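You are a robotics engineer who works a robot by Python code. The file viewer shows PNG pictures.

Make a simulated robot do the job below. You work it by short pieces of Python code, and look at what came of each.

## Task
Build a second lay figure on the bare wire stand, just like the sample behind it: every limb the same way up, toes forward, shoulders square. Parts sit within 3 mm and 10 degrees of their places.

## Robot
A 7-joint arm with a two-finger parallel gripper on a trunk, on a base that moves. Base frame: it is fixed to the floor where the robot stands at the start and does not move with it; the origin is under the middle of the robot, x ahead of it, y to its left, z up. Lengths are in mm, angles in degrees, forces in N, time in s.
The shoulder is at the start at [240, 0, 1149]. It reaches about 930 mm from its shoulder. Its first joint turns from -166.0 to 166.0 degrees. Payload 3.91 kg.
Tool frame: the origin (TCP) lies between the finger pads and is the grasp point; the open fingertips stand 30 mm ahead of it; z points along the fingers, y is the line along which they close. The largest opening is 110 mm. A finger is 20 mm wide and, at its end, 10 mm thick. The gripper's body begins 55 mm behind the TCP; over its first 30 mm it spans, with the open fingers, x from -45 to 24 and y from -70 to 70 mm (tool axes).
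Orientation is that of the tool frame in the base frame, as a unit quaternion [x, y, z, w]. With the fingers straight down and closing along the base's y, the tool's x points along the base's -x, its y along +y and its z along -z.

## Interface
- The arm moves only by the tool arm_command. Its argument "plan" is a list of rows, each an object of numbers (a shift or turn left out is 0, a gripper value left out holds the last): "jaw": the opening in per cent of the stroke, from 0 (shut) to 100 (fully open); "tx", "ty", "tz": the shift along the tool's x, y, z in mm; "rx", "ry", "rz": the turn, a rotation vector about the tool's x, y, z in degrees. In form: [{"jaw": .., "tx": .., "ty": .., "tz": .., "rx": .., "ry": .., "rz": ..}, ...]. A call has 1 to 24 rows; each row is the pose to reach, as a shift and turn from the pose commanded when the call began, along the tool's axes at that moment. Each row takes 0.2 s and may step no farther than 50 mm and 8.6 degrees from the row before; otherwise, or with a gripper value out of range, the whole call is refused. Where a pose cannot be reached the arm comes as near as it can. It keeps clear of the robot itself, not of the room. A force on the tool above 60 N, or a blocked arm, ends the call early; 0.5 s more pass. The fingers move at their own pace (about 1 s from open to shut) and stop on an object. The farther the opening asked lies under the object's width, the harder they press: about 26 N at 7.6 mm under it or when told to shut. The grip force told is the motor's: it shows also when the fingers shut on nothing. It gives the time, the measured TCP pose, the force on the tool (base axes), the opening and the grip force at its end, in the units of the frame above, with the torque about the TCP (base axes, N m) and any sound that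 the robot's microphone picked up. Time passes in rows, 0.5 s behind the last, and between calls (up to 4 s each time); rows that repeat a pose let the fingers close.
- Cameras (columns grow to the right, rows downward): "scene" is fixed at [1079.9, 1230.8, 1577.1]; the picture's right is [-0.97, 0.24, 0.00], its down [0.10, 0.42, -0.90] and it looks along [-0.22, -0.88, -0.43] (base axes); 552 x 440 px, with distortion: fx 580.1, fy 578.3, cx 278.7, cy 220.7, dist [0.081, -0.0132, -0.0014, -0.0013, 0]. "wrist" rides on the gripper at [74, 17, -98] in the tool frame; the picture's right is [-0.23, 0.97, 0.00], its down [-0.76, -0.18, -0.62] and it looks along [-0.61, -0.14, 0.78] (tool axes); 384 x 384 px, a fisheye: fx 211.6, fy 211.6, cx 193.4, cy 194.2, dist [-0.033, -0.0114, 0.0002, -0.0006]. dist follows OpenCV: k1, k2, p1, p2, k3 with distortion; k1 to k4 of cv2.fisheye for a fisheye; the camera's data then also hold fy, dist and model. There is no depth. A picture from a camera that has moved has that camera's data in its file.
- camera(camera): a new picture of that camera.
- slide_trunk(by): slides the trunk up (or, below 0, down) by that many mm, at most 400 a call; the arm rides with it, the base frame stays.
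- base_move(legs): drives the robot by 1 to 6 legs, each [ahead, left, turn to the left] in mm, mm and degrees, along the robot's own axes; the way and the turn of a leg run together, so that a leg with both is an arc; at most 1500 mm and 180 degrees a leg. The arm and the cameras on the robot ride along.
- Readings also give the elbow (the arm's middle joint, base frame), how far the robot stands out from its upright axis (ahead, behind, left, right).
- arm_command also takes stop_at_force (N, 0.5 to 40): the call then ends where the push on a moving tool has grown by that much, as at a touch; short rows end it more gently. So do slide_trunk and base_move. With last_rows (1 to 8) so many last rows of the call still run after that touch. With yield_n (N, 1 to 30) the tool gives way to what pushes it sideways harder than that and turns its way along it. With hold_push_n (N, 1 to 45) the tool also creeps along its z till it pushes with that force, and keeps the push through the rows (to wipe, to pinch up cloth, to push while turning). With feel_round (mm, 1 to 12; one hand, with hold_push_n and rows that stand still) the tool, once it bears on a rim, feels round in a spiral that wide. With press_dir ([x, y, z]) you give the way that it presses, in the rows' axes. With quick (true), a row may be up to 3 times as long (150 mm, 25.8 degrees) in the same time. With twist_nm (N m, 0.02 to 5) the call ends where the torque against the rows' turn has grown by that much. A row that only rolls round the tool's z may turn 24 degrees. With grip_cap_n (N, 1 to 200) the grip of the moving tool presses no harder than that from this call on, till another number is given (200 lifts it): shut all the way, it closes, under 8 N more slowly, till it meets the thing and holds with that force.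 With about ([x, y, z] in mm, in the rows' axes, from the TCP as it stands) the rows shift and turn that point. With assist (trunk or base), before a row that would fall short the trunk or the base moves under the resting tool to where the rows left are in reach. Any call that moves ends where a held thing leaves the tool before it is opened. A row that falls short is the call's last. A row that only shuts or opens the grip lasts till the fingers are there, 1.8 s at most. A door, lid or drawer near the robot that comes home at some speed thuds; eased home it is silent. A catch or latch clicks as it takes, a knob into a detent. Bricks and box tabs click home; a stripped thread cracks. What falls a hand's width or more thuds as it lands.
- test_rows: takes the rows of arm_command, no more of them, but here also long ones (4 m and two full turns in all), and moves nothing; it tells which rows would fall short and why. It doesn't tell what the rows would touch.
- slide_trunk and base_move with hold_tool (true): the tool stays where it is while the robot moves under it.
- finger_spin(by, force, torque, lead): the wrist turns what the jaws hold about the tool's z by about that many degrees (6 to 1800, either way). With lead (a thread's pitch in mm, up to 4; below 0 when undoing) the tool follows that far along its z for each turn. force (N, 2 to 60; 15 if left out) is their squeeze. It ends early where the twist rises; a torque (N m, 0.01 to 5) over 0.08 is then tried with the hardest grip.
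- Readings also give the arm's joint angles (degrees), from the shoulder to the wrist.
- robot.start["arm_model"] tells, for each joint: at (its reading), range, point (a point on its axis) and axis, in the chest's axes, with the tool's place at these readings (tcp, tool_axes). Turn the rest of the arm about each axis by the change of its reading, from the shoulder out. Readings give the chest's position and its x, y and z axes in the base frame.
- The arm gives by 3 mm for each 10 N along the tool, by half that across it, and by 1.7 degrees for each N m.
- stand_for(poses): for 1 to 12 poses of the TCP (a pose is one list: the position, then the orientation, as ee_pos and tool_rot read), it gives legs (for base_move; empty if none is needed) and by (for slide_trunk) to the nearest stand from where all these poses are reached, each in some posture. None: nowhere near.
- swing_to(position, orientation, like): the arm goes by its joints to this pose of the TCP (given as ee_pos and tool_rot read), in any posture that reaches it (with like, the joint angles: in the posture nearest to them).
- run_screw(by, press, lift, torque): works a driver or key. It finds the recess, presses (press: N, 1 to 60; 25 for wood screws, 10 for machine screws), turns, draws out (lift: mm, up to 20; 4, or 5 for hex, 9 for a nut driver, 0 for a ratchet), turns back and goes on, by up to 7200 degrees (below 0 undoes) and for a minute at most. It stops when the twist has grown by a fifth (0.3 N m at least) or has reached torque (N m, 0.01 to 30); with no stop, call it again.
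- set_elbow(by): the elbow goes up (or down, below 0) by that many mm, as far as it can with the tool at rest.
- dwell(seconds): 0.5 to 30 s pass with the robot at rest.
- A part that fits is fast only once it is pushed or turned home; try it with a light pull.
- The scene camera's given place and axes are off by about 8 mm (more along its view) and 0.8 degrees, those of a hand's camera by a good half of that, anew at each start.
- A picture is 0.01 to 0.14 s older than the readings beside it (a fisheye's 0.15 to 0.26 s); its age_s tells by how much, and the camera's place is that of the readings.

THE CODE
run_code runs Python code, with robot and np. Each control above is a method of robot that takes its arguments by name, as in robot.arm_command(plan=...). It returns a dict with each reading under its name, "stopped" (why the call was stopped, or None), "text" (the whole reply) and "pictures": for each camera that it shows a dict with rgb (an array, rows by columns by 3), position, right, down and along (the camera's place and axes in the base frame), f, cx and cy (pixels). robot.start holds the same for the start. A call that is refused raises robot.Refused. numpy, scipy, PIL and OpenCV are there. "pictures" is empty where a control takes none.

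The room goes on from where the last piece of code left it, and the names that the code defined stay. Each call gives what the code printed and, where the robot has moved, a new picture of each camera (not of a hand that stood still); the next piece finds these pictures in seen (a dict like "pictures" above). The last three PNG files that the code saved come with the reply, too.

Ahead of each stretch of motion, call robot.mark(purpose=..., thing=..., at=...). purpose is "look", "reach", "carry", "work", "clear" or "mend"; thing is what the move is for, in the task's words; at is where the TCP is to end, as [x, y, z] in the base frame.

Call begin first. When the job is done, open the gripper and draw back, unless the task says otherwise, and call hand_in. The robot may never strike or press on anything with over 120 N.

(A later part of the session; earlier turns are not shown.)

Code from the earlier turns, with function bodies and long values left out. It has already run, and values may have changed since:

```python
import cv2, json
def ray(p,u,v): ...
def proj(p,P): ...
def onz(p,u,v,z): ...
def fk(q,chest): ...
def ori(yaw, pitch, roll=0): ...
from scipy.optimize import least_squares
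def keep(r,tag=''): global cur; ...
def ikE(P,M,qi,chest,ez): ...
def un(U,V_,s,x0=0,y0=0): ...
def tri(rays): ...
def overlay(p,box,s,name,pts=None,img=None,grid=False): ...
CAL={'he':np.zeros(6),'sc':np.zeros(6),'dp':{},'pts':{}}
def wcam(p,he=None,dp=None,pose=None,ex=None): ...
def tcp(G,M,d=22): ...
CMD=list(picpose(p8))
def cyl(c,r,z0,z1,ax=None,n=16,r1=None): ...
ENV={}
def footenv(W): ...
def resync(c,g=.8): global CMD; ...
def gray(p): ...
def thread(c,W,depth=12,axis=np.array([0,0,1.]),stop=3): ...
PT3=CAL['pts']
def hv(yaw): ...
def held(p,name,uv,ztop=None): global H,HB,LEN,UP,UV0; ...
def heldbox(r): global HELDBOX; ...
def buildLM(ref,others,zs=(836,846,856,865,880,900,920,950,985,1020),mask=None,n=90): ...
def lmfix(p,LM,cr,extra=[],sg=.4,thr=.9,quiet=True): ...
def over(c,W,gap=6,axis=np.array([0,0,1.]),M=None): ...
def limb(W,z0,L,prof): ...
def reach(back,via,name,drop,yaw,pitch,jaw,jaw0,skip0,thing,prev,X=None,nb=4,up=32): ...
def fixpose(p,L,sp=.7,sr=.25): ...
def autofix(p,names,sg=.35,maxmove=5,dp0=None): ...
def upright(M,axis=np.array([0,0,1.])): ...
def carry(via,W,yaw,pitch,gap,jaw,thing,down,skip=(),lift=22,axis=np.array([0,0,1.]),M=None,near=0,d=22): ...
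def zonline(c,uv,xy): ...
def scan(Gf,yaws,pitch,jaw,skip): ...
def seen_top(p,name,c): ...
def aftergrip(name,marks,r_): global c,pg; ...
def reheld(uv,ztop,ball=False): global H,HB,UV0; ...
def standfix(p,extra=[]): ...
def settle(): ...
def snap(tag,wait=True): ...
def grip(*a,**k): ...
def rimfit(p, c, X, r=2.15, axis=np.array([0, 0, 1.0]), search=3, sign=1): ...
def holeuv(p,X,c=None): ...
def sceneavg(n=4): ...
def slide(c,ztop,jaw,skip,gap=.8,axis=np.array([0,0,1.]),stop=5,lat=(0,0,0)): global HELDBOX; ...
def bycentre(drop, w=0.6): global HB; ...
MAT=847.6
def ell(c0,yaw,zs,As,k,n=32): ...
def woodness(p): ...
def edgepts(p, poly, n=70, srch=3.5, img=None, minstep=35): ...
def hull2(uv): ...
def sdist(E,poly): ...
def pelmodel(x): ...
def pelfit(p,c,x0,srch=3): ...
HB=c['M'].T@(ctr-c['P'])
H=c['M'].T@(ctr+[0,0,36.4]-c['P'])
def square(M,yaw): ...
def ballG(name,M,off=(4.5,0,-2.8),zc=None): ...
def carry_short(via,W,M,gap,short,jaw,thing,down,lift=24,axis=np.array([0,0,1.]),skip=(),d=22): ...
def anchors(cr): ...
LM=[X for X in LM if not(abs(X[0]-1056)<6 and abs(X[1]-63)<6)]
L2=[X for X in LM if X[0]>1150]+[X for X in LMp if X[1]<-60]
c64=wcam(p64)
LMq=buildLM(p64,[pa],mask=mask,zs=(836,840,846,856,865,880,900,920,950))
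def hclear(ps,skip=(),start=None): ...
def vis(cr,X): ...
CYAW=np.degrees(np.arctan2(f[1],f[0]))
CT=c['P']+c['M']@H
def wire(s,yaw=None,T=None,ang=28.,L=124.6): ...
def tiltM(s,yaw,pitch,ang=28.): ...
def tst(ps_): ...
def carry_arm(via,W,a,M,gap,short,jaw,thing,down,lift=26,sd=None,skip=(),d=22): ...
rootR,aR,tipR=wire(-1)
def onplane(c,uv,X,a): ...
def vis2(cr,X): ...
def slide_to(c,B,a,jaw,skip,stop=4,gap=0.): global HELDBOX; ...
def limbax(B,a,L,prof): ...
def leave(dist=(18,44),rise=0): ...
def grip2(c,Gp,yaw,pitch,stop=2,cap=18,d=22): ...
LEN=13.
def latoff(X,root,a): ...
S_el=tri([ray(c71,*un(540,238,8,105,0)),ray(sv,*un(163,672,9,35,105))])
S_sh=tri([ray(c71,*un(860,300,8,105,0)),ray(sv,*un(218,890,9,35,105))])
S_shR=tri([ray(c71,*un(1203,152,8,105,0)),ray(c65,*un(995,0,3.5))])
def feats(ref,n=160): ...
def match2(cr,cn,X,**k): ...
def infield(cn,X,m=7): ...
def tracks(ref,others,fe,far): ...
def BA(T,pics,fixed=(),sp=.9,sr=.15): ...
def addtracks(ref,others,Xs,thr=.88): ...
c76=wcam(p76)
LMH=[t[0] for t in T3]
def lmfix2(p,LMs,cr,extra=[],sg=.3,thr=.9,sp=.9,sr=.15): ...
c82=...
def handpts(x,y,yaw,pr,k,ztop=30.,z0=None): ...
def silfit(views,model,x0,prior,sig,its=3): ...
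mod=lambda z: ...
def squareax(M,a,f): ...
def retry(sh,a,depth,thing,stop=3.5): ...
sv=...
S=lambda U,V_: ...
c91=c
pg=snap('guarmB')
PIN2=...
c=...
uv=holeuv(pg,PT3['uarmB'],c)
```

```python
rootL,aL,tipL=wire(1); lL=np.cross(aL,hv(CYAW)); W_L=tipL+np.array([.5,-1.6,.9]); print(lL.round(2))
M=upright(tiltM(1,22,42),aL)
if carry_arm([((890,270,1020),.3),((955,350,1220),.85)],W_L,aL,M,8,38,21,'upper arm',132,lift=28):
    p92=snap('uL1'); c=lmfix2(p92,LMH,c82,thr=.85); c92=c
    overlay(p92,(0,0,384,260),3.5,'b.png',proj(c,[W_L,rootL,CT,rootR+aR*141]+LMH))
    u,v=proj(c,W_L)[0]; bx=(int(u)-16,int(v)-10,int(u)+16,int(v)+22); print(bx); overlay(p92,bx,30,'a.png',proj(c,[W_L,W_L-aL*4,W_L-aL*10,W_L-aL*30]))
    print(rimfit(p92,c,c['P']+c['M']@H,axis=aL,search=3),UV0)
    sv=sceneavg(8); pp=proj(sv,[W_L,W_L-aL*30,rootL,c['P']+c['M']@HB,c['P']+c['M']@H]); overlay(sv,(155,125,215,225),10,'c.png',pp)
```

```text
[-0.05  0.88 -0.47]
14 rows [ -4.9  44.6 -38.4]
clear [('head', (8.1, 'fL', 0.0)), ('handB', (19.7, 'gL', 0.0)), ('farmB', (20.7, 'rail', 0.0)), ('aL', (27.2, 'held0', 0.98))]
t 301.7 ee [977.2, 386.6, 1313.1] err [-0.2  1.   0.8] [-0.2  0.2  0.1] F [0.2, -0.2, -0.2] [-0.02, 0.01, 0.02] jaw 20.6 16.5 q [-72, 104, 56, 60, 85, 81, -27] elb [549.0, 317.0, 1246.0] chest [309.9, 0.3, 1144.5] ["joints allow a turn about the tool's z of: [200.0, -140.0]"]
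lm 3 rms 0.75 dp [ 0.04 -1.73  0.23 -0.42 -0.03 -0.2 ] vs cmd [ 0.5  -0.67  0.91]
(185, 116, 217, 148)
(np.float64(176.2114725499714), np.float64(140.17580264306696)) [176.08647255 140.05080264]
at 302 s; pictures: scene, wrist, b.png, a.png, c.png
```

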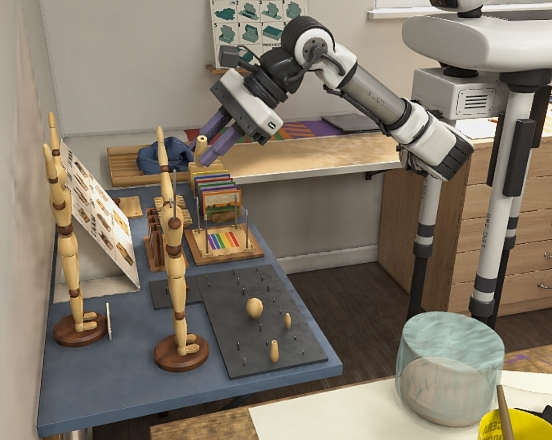

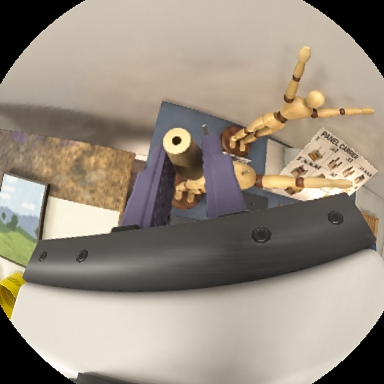

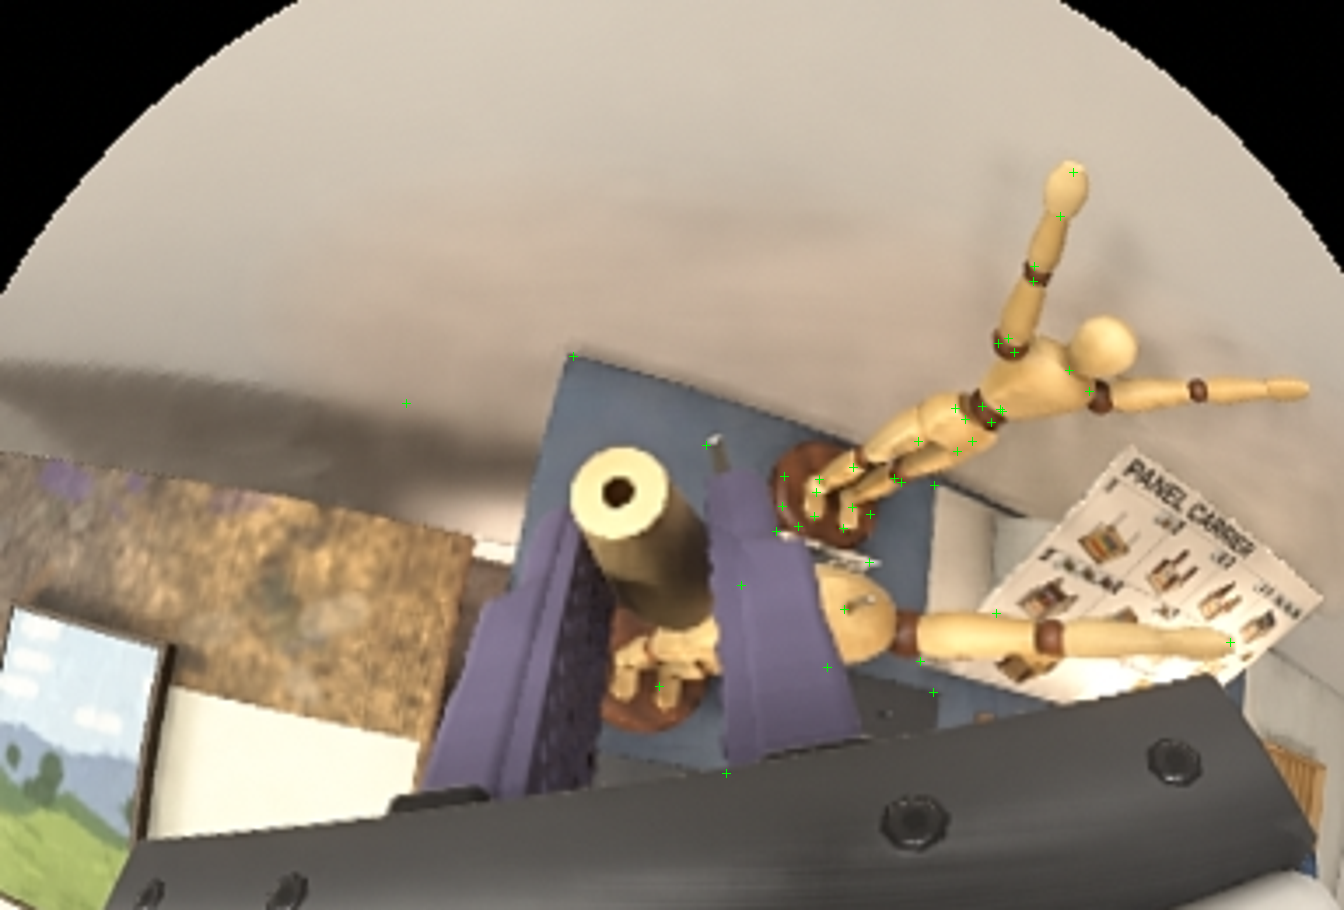

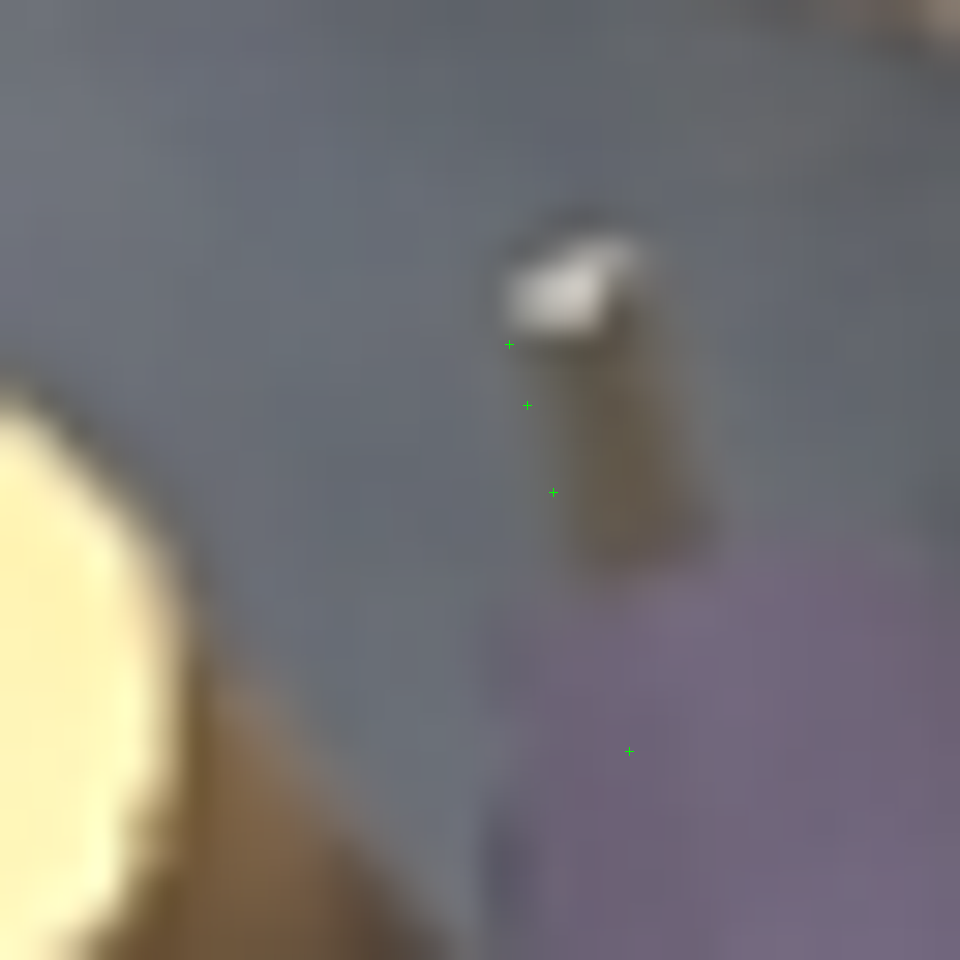

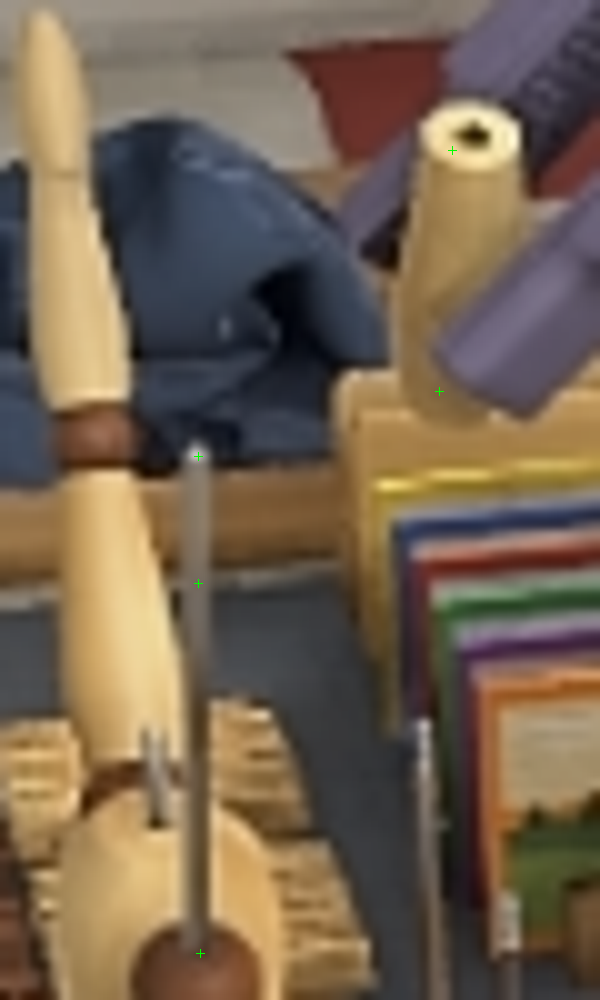

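```python
cn=wcam(p92,dp=np.zeros(6)); print(proj(sv,[cn['P']+cn['M']@H,cn['P']+cn['M']@HB]).round(2),un(473,134,10,155,125))
S_elR=tri([ray(cn,*un(1198,390,3.5)),ray(sv,*un(189,428,9,35,105))]); print(S_elR)
eRc=rootR+aR*61+np.array([-.1,-1.5,-.7]); 
K=[S_el[0],S_sh[0],S_shR[0],S_elR[0],eRc,rootR-aR*8.5+[0,-.8,-.3],CT,CT+[0,0,17.3],LMH[int(np.argmin([np.linalg.norm(proj(c76,X)[0]-un(692,296,3.5)) for X in LMH]))]]
print(np.round(K,1))
overlay(p92,(225,35,384,200),6.5,'a.png',proj(cn,K)); overlay(p92,(150,90,240,200),8,'b.png',proj(cn,K+[W_L,cn['P']+cn['M']@H,cn['P']+cn['M']@HB]))
```

```text
[[199.95 140.  ]
 [198.71 164.33]] (201.85, 137.95)
(array([1238.59230179,   75.19460753, 1214.88856318]), [0.8, 0.8])
[[1231.1  216.5 1210.9]
 [1232.3  183.6 1150.8]
 [1234.1  104.  1152. ]
 [1238.6   75.2 1214.9]
 [1041.4  196.5 1210.7]
 [1039.6  229.7 1149.7]
 [1037.2  270.9 1162.9]
 [1037.2  270.9 1180.2]
 [1282.1  396.6  849.9]]
at 302 s; pictures: a.png, b.png
```

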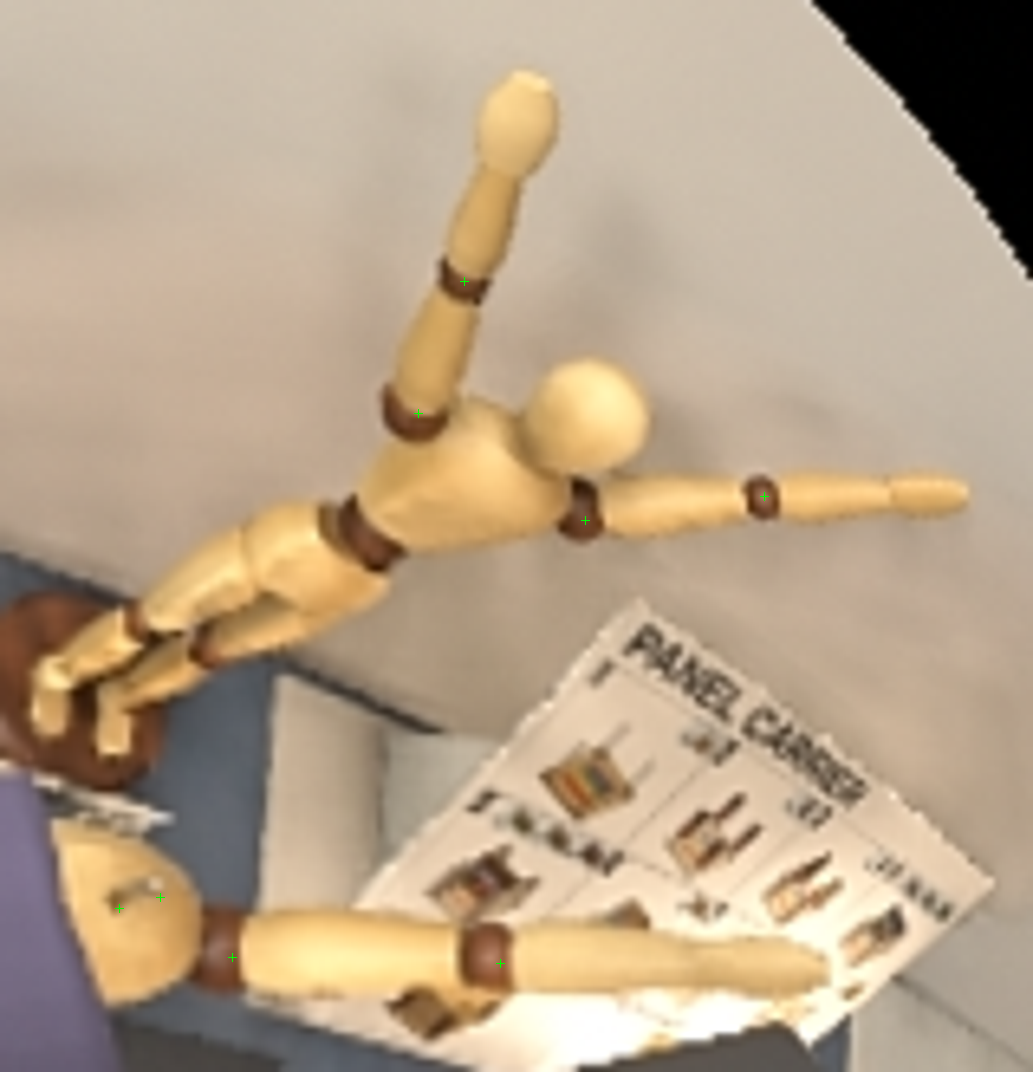

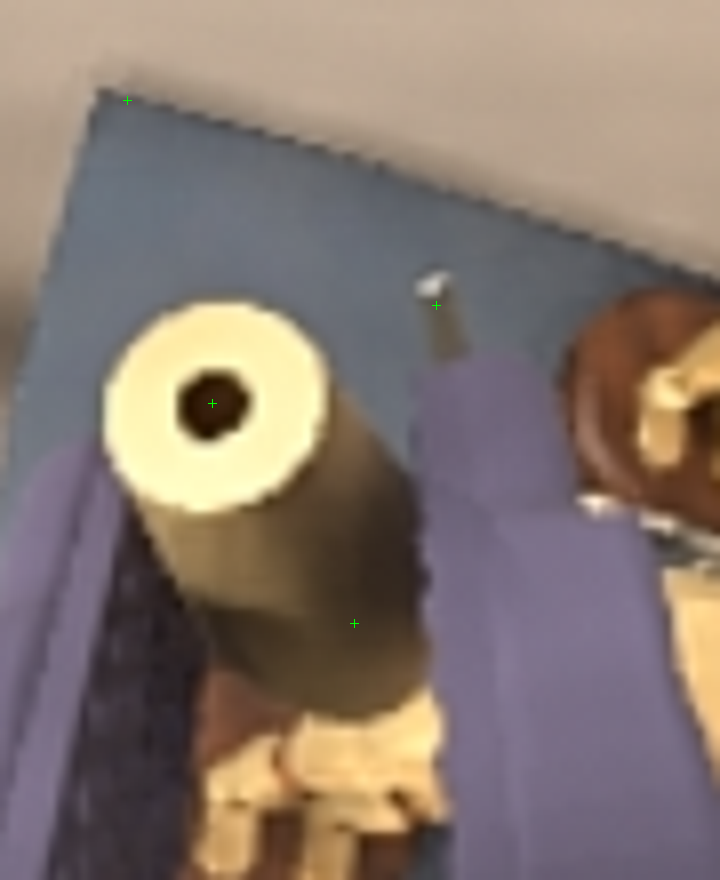

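```python
uvT=un(577,277,30,185,116)
obsW=[(S_el[0],un(466,279,6.5,225,35),.7),(S_sh[0],un(416,410,6.5,225,35),.7),(CT,un(113,903,6.5,225,35),.7),(eRc,un(487,955,6.5,225,35),.7)]
def f(x):
    cq=wcam(p92,dp=x[:6]); Wt=W_L+x[6:9]; so=x[9:11]
    return np.r_[np.concatenate([(proj(cq,X)[0]-uv)/s for X,uv,s in obsW]),(proj(cq,Wt)[0]-uvT)/.3,(proj(sv,Wt)[0]+so-un(197,451,10,155,125))/[.2,.4],(proj(sv,cq['P']+cq['M']@H)[0]+so-un(473,134,10,155,125))/[.25,.5],x[:6]/[2,2,2,.25,.25,.25],x[6:9]/1.2,so/.4]
rr_=least_squares(f,np.zeros(11)); print(rr_.x.round(2),rr_.fun[:14].round(1)); CAL['dp']['uL1']=rr_.x[:6]; c=c92=wcam(p92); W=W_L+rr_.x[6:9]; print((c['P']-CMD[0]).round(2))
# features for the relative fix: on the sample (its frontal plane), my finished arm, the card and the left table
nS=hv(3); LML=[onplane(c,un(U,V_,6.5,225,35),S_sh[0],nS) for U,V_ in[(528,80),(500,172),(466,279),(416,410),(580,505),(762,496),(960,492),(370,540),(135,622),(203,650),(588,368)]]
LML+=[CT+[0,0,8],rootR-aR*3,eRc,eRc+aR*6,eRc-aR*6]+[onz(c,*un(U,V_,3.5),z) for U,V_,z in[(568,354,840),(935,487,840),(472,538,820),(172,648,835),(15,607,835),(62,480,820),(47,770,830),(420,742,820)]]
r=over(c,W,gap=7,axis=aL,M=M)
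p93=snap('uL2'); c=lmfix2(p93,LML,c92,sg=.45,thr=.88,sp=2); bot=c['P']+c['M']@HB; print('bottom-tip',latoff(bot,W,aL).round(2),((bot-W)@aL).round(2),'tilt',np.degrees(np.cross(aL,c['M']@(H-HB)/LEN)).round(2))
sv=sceneavg(10); pp=proj(sv,[W,W-aL*30,W-aL*60,bot,c['P']+c['M']@H]); print(pp.round(2)); overlay(sv,(155,130,200,200),14,'c.png',pp)
overlay(p93,(0,0,384,260),3.5,'b.png',proj(c,LML))
```

```text
[-2.59 -0.76  2.14 -0.04  0.08  0.22  0.6  -0.02  0.64  0.22 -0.18] [-1.2  0.1 -0.3  0.2  0.2 -0.8  1.4  0.1 -0.1  0.2 -0.1  0.  -0.2  0.5]
[-2.13  0.3   2.82]
lm 9 rms 0.28 dp [-1.16  0.45  1.84  0.04  0.07  0.13] vs cmd [-1.29  0.71  2.44]
bottom-tip [ 0.67  0.58 -0.29] 6.78 tilt [ 0.27  0.26 -0.13]
[[174.01 169.84]
 [173.98 182.56]
 [173.94 194.65]
 [173.62 167.2 ]
 [173.43 142.59]]
at 304 s; pictures: scene, wrist, c.png, b.png
```

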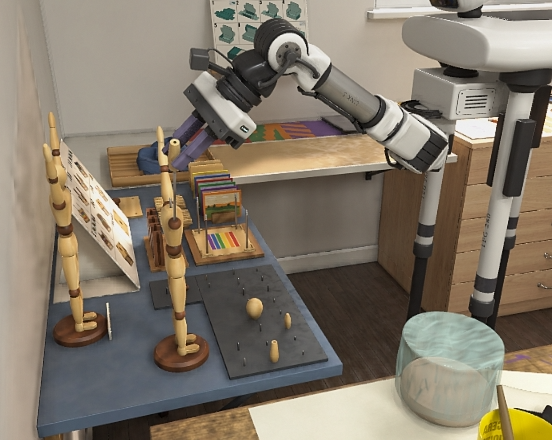

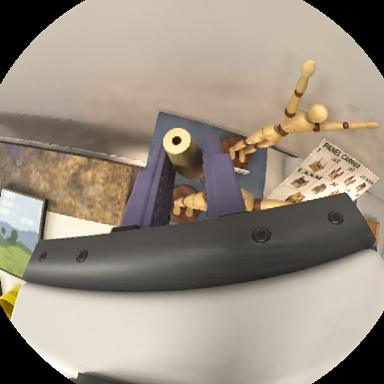

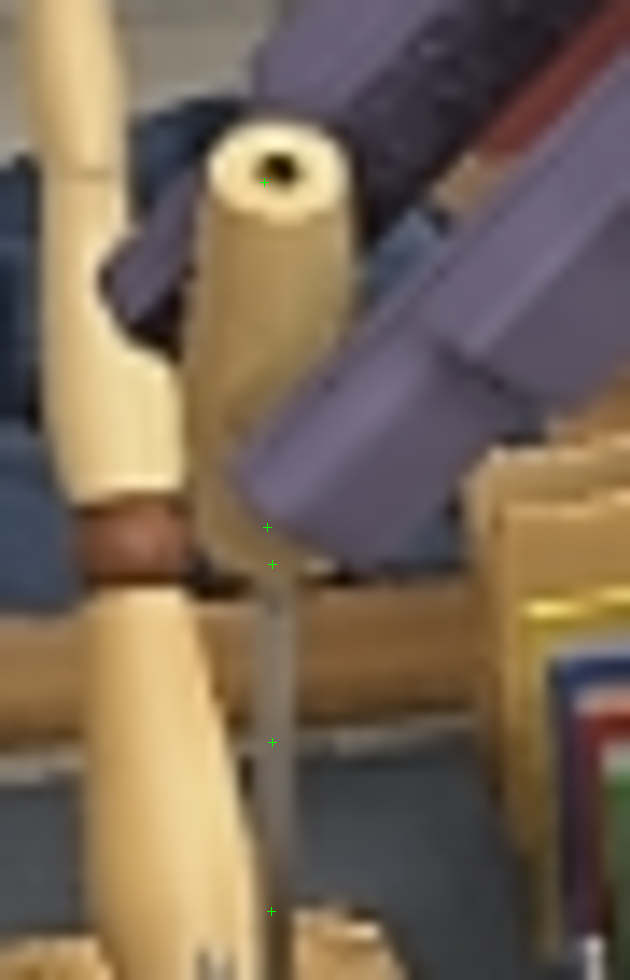

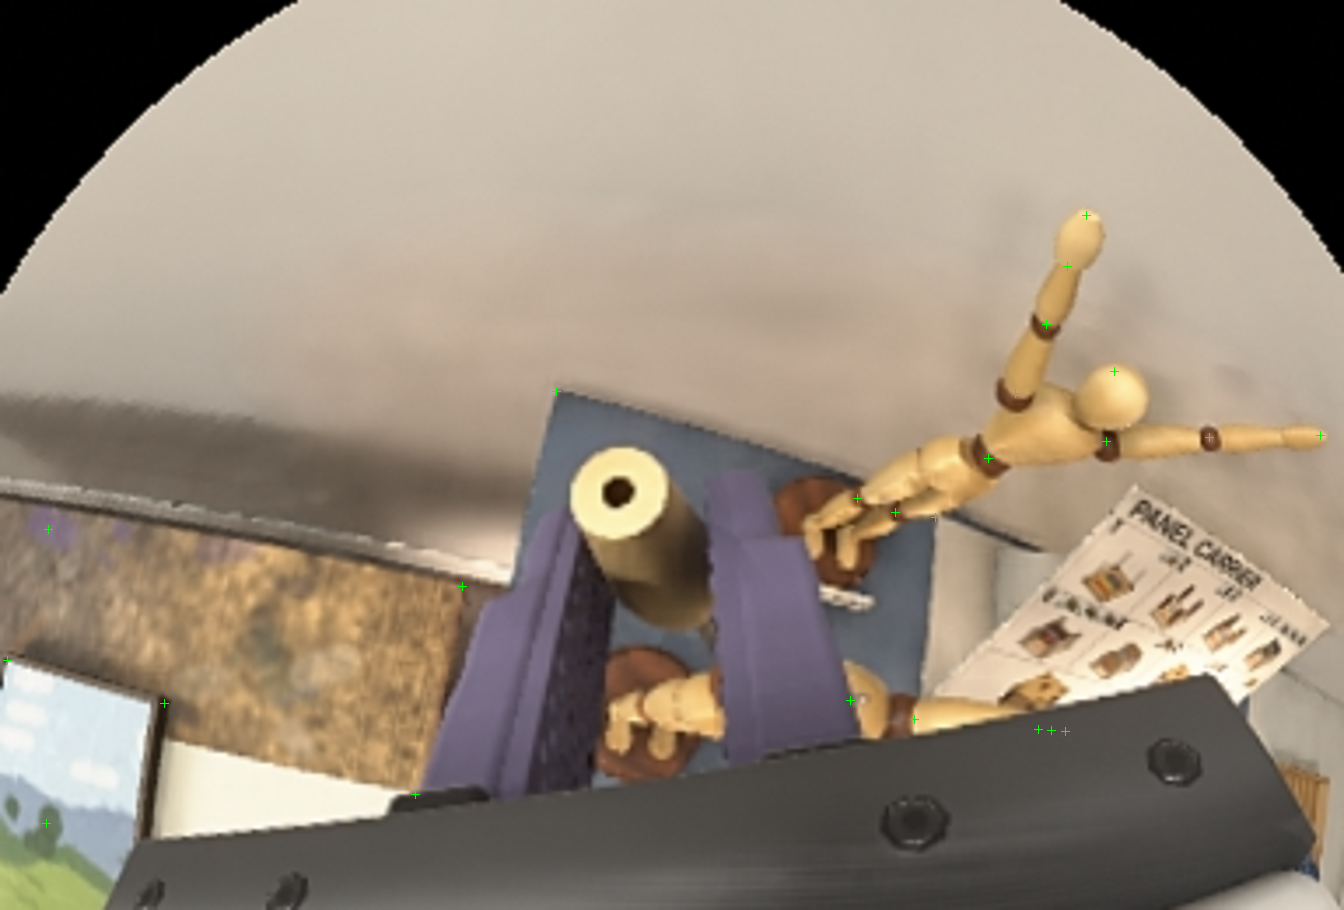

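```python
def edges_of(c,W,a,ts,r=2.):
    out=[]
    for t in ts:
        X=W-a*t; n=np.cross(a,X-c['position']); n/=np.linalg.norm(n); out+=[X+n*r,X-n*r]
    return proj(c,out)
overlay(p93,(183,166,219,200),26,'a.png',edges_of(c,W,aL,[10,20,30,40,50,60,70]))
cn=wcam(p93,dp=np.zeros(6)); L93=[]
for X in LML:
    if infield(cn,X,5) and infield(c92,X,5):
        uv,s=match2(c92,c,X,half=5,search=3); print(X.round(0),round(s,2),(uv-proj(c,X)[0]).round(2)); 
        if s>.85: L93.append((X,uv))
```

```text
[1229.  255. 1284.] 0.99 [-0.06 -0.12]
[1229.  238. 1253.] 0.97 [-0.19  0.12]
[1231.  216. 1213.] 0.98 [0.06 0.38]
[1232.  184. 1152.] 0.97 [0.06 0.19]
[1236.  108. 1155.] 0.88 [0.25 0.44]
[1238.   75. 1215.] 0.98 [0. 0.]
[1240.   39. 1284.] 0.98 [-0.06  0.12]
[1235.  140. 1075.] 0.96 [-0.25  0.25]
[1235.  129.  943.] 0.82 [0.31 0.5 ]
[1233.  164. 1211.] 0.99 [ 0.19 -0.38]
[1286.  408.  840.] 0.99 [ 0.31 -0.25]
[1300.   19.  840.] 0.69 [-0.31  3.  ]
[1059.  851.  820.] 0.94 [ 0.12 -0.25]
at 304 s; pictures: a.png
```

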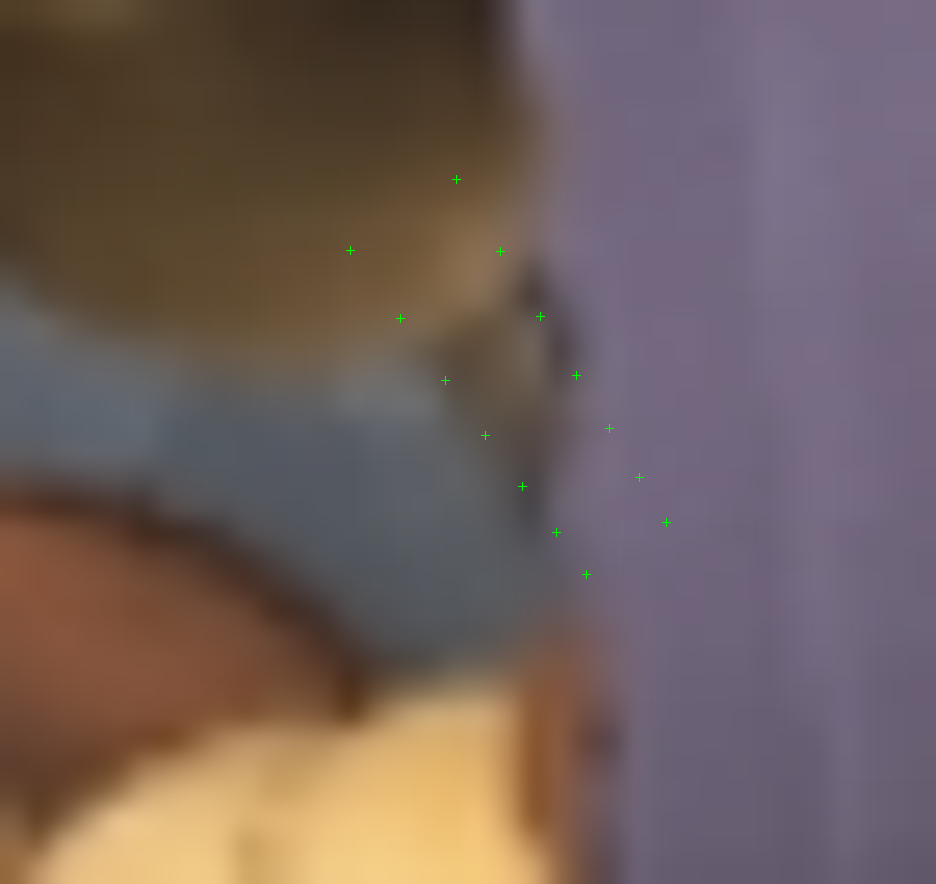

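```python
sv93=sv
mask=np.zeros((384,384),np.uint8); cv2.circle(mask,(193,194),200,255,-1); mask[196:]=0; mask[112:,118:262]=0
fe=cv2.goodFeaturesToTrack(gray(p92),120,.01,6,mask=mask).reshape(-1,2); ex=[]
for u,v in fe:
    if u<120 and v>135: X=onz(c92,u,v,825); sd=25
    elif u>285 and v>128 and not(172<v<192): X=onplane(c92,(u,v),np.array([1230,0,930.]),np.array([.8,0,-.55])); sd=40
    else: continue
    if infield(c,X,5):
        uv,s=match2(c92,c,X,half=5,search=4)
        if s>.93: ex.append((X,uv,sd))
Lj=[(X,uv,4. if X[2]>900 else 15.) for X,uv in L93]+ex; print(len(Lj))
U92=proj(c92,[l[0] for l in Lj]); U93=np.array([l[1] for l in Lj]); D0=np.array([np.linalg.norm(l[0]-c92['position']) for l in Lj]); SD=np.array([l[2] for l in Lj])
Rc0=np.stack([c92['right'],c92['down'],c92['along']],1); DIR=np.array([ray(c92,*u)[1] for u in U92])@Rc0
EP=np.array([un(U,V_,26,183,166) for U,V_ in[(428,380),(468,440),(505,490)]])
def f(x):
    c1=wcam(p92,dp=x[:6]); c2=wcam(p93,dp=x[6:12]); Wt=W_L+x[12:15]; so=x[15:17]; Hh=H+x[17]*(H-np.array([74,17,-98]))/np.linalg.norm(H-np.array([74,17,-98]))
    X=c1['position']+(DIR@np.stack([c1['right'],c1['down'],c1['along']],1).T)*(D0+x[19:])[:,None]
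    e=edges_of(c2,Wt,aL,[20,60]); e=e[[0,2]] if e[0,0]<e[1,0] else e[[1,3]]; t=(e[1]-e[0])/np.linalg.norm(e[1]-e[0]); de=((EP-e[0])@np.array([-t[1],t[0]])).mean()
    return np.r_[(proj(c1,Wt)[0]-uvT)/.3,(proj(sv93,Wt)[0]+so-un(197,451,10,155,125))/[.2,.4],(proj(sv93,c1['P']+c1['M']@Hh)[0]+so-un(473,134,10,155,125))/.2,(proj(sv93,c2['P']+c2['M']@Hh)[0]+so-un(279,168,14,155,130))/.2,(de+x[18])/.25,
      np.concatenate([(proj(c1,X_)[0]-uv)/s for X_,uv,s in obsW]),((proj(c2,X)-U93)/.25).ravel(),x[:6]/[2,2,2,.2,.2,.2],(x[6:12]-x[:6])/[1,1,1,.12,.12,.12],x[12:15]/1.2,so/.4,x[17]/1.,x[18]/.2,x[19:]/SD]
rr_=least_squares(f,np.zeros(19+len(Lj)),loss='soft_l1'); x=rr_.x; print(x[:19].round(2),rr_.fun[:9].round(1))
CAL['dp']['uL1']=x[:6]; CAL['dp']['uL2']=x[6:12]; c92=wcam(p92); c=wcam(p93); W=W_L+x[12:15]; bot=c['P']+c['M']@HB; d=latoff(bot,W,aL); print('bottom-tip x,l',(d@hv(CYAW)).round(2),(d@lL).round(2),((bot-W)@aL).round(2))
LML2=list(c92['position']+(DIR@np.stack([c92['right'],c92['down'],c92['along']],1).T)*(D0+x[19:])[:,None])
```

```text
54
[-2.4  -0.84  1.51 -0.04 -0.02  0.15 -2.2  -0.93  1.52  0.12 -0.19  0.44
  0.43  0.09  0.75  0.13 -0.16 -1.15 -0.08] [-0.5  0.4  0.  -0.  -0.2 -0.1  0.1  0.3  0.5]
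bottom-tip x,l -0.02 -0.37 5.84
at 304 s; pictures: none, as the robot has not moved
```

```python
r=thread(c,W+.3*lL,depth=12,axis=aL,stop=3.5)
p94=snap('uL3',wait=False); c93=wcam(p93); c=lmfix2(p94,LML2,c93,sp=2.5,sr=.3); bot=c['P']+c['M']@HB; d=latoff(bot,W,aL); print('bottom-tip x,l',(d@hv(CYAW)).round(2),(d@lL).round(2),((bot-W)@aL).round(2),rimfit(p94,c,c['P']+c['M']@H,axis=aL,search=3),UV0)
sv=sceneavg(6); pp=proj(sv,[W,W-aL*30,W-aL*60,bot,c['P']+c['M']@H]); overlay(sv,(155,130,200,200),10,'c.png',pp)
```

```text
lateral [-0.02  0.59 -0.31] gap 5.8
t 305.8 ee [1018.5, 379.6, 1291.9] err [-0.1  0.2 -1.2] [ 0.1  0.2 -0.2] F [0.4, -0.5, -0.2] [0.04, -0.02, -0.04] jaw 20.6 16.5 q [-66, 103, 59, 54, 86, 79, -25] elb [580.0, 303.0, 1242.0] chest [309.8, 0.3, 1144.6] ["joints allow a turn about the tool's z of: [190.0, -150.0]"]
lm 50 rms 0.12 dp [-1.61 -0.65  1.95  0.19 -0.05  0.44] vs cmd [-1.29 -0.79  1.92]
bottom-tip x,l 0.95 0.28 -12.28 (np.float64(176.2114725499715), np.float64(140.17580264306707)) [176.08647255 140.05080264]
at 306 s; pictures: scene, wrist, c.png
```

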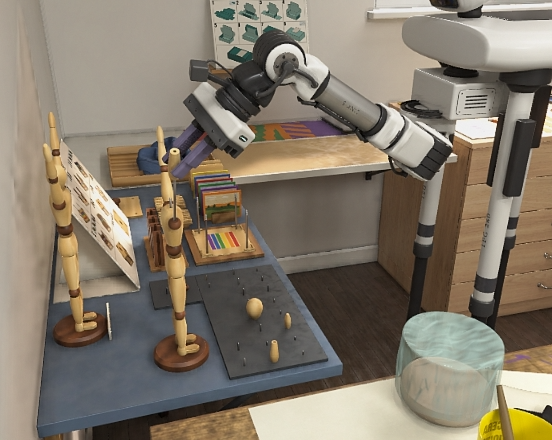

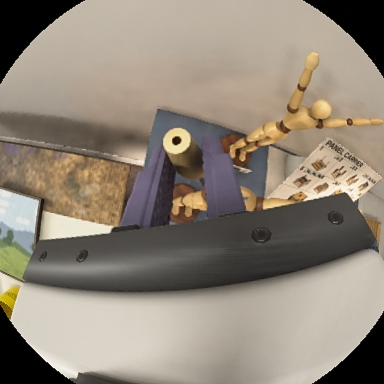

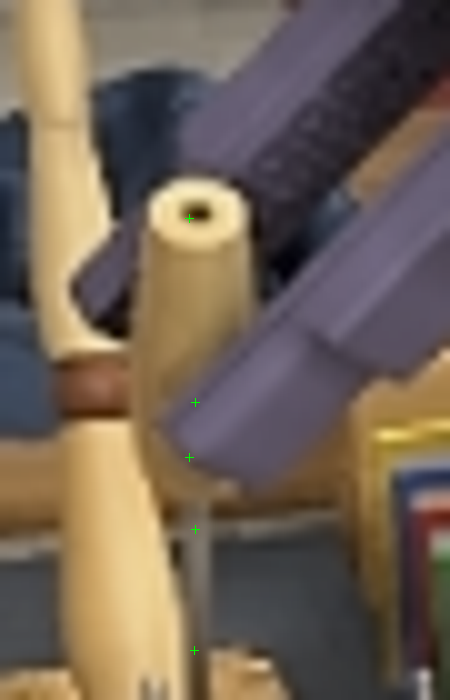

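```python
r=slide_to(c,rootL+np.array([.2,-.7,.4]),aL,21,('aL',),gap=1.5,stop=4)
p95=snap('uL4',wait=False); c94=wcam(p94); c=lmfix2(p95,LML2,c94,sp=2.5,sr=.3,thr=.85); bot=c['P']+c['M']@HB; print('bottom-root',latoff(bot,rootL,aL).round(2),((bot-rootL)@aL).round(2))
sv=sceneavg(6); pp=proj(sv,[W,W-aL*30,rootL,bot,c['P']+c['M']@H,CT,tipR]); overlay(sv,(145,120,205,240),8,'c.png',pp)
```

```text
clear [('chest', (9.2, 'fR', 0.97)), ('spine', (30.8, 'fL', 0.97)), ('uR', (71.7, 'fL', 0.97)), ('aR', (77.3, 'fL', 0.97))]
t 310.8 ee [1019.5, 328.3, 1193.9] err [-0.5  0.4 -0.3] [ 0.1  0.2 -0.2] F [0.9, -0.5, -0.5] [-0.04, 0.0, -0.02] jaw 20.6 16.7 q [-72, 93, 63, 77, 93, 72, -38] elb [551.0, 332.0, 1179.0] chest [310.8, -0.6, 1144.7] ["joints allow a turn about the tool's z of: [210.0, -130.0]"]
lm 33 rms 0.38 dp [ 2.22 -1.84  1.38  0.49  0.55  0.13] vs cmd [ 1.97 -2.62  1.57]
bottom-root [ 3.01 -1.77  1.03] 0.14
at 311 s; pictures: scene, wrist, c.png
```

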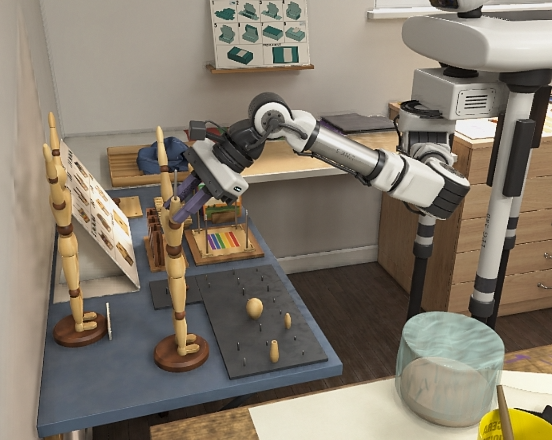

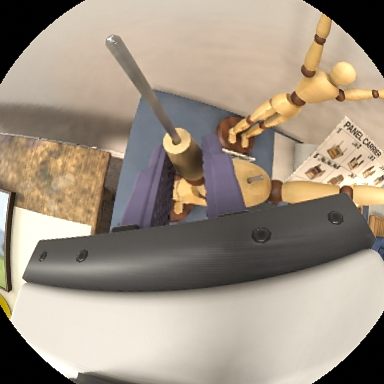

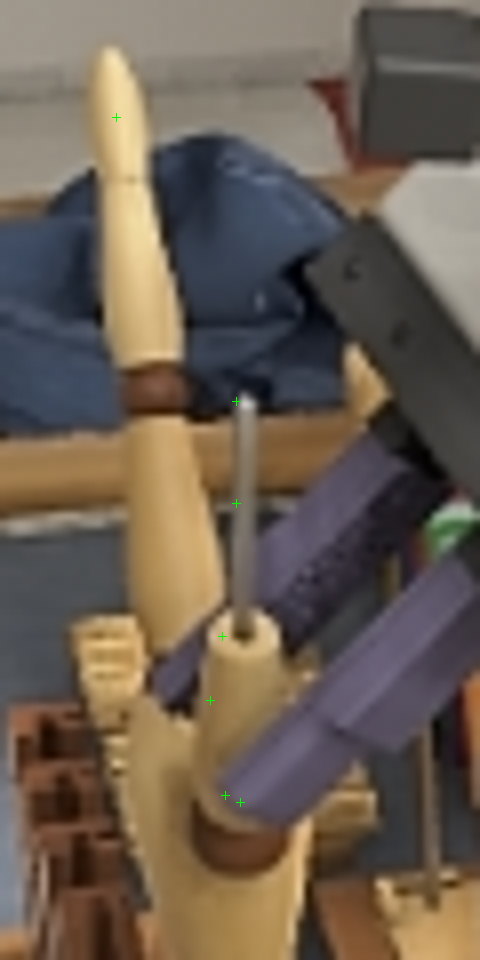

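```python
ENV['uL']=limbax(rootL+[0,-.7,.4],aL,54,[8,10.3,11,10.5,9.8,8.5,6.6]); HELDBOX={}
ENV['pins']=np.vstack([ENV['pins'],cyl([1051.6,47.1],2,846,868),cyl([881.6,41.5],2,846,868),cyl([875.5,141.5],2,846,868),cyl([869.6,241.8],2,846,868),cyl([821.8,37.8],2,846,862),cyl([829.6,95],2,846,860)])
OFF=(6.3,0,-3.1); M_=ori(12,42); Gb=ballG('elbB',M_,OFF); print((tcp(Gb,M_)+M_@[-10,0,28.6]).round(1))
p96=reach(leave((18,48)),[(np.array([965,170,1030.]),8,43,-12),(np.array([985,62,925.]),12,42,0)],'elbB',0,12,42,28,31,('aL',),'elbow ball','upper arm',X=Gb,up=28,nb=3)
if p96:
    c=lmfix2(p96,L2+LMq+[PT3['mat2']],c64,extra=[(PT3['elbB'],holeuv(p96,PT3['elbB']),.3)],sg=.5,thr=.88,sp=1.2); seen_top(p96,'elbB',c)
    T=PT3['elbB']; ctr=np.r_[T[:2],(T[2]+MAT)/2]; u,v=proj(c,T)[0]
    overlay(p96,(int(u)-20,int(v)-18,int(u)+20,int(v)+22),20,'b.png',proj(c,[T,ctr]))
    sv=sceneavg(6); overlay(sv,(145,120,205,240),8,'c.png',pp)
```

```text
[1008.3   40.   848.7]
clear [('uL', (0.3, 'fL', 0.22)), ('chest', (14.3, 'fL', 0.0)), ('spine', (26.1, 'fL', 0.11)), ('uR', (61.7, 'fL', 0.89))]
clear [('elbB', (5.0, 'fR', 0.94)), ('chest', (23.3, 'fL', 0.0)), ('pins', (30.2, 'fL', 0.97)), ('spine', (42.6, 'fL', 0.0))]
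t 314.6 ee [985.1, 34.2, 902.1] err [-1.1 -1.1 -1.1] [-0.3 -0.1  0.2] F [-0.7, -1.3, 0.1] [-0.01, 0.02, 0.04] jaw 28.7 0.0 q [-60, 76, 98, 116, 152, 74, -76] elb [612.0, 285.0, 1051.0] chest [310.8, -0.7, 1144.7] ["joints allow a turn about the tool's z of: [300.0, -120.0]"]
lm 33 rms 0.27 dp [ 0.7   0.46 -1.19 -0.07  0.11  0.1 ] vs cmd [-0.04 -0.52 -1.55]
elbB seen [-0.1   0.09  0.  ]
at 315 s; pictures: scene, wrist, a.png, b.png, c.png
```

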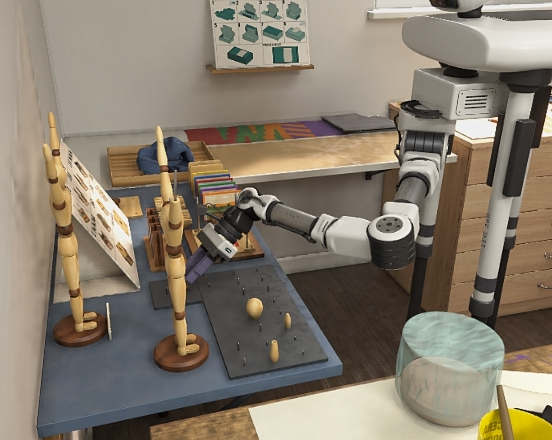

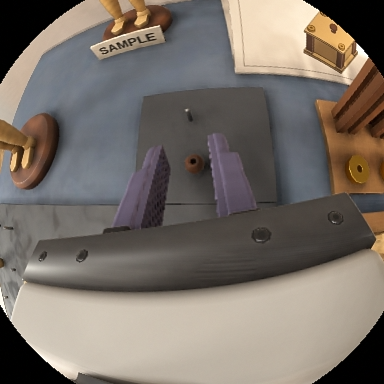

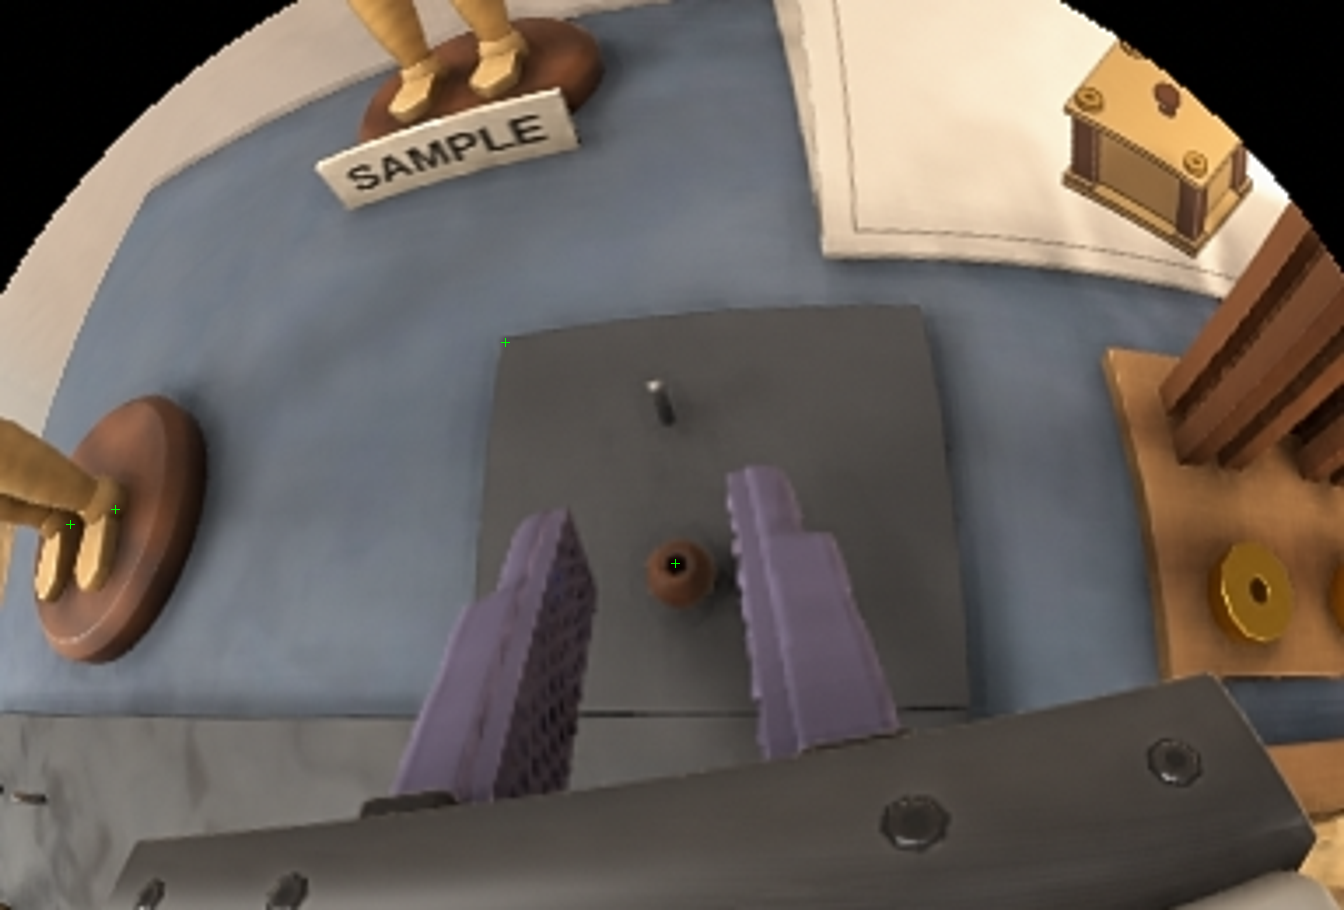

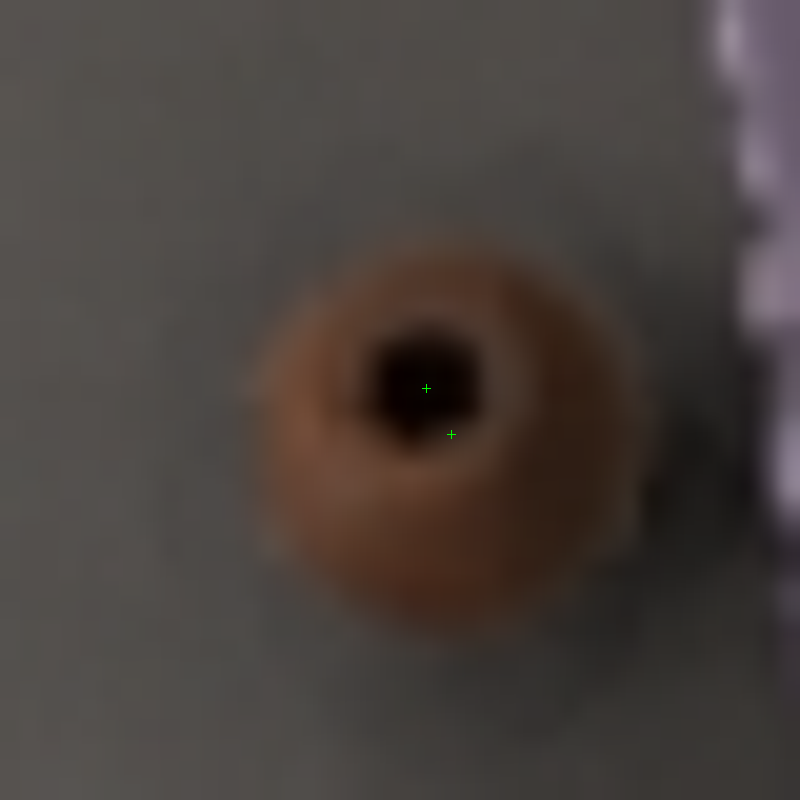

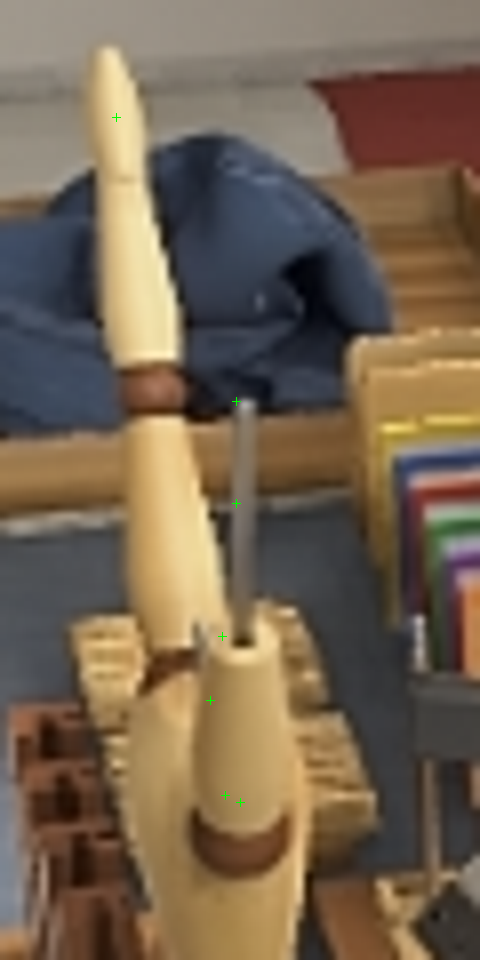

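```python
c96=c
Gb=ballG('elbB',ori(12,42),OFF)+[0,0,.2]; r=grip2(c,Gb,12,42)
if not r['stopped']:
    pg=snap('gelbB'); c=lmfix2(pg,L2+LMq+[PT3['mat2'],np.array([1051.6,47.1,860.])],c96,sg=.4,thr=.9,sp=1.2)
    uv=holeuv(pg,PT3['elbB'],c); print('top moved',(onz(c,*uv,PT3['elbB'][2])-PT3['elbB']).round(2)); held(pg,'elbB',uv); resync(c)
    print('lowest corner',(c['P']+c['M']@[-10,0,28.6]).round(1),'centre',((H+HB)/2).round(2))
    overlay(pg,(168,140,212,188),18,'a.png',proj(c,[c['P']+c['M']@H,c['P']+c['M']@(H+HB)/2]))
```

```text
t 317.9 ee [993.8, 36.4, 877.0] err [-0.3 -0.7  0. ] [ 0.  -0.  -0.2] F [0.4, -0.3, 0.2] [-0.02, 0.01, 0.02] jaw 14.5 13.7 q [-60, 75, 100, 114, 154, 71, -76] elb [613.0, 281.0, 1043.0] chest [310.7, -0.6, 1144.5] ['mean force: [0.12, 0.11, 0.29]', "joints allow a turn about the tool's z of: [310.0, -120.0]"]
lm 26 rms 0.41 dp [-0.46  1.38 -1.18 -0.03  0.09  0.11] vs cmd [ 0.22  0.29 -0.76]
top moved [0.25 0.34 0.  ]
top [-2.45  0.03 21.57] bottom [-11.73   0.3   29.69] len 12.3
resync [ 0.22  0.29 -0.76] [-0.04  0.14 -0.06]
lowest corner [1008.4   40.5  849.6] centre [-7.09  0.17 25.63]
at 318 s; pictures: scene, wrist, a.png
```

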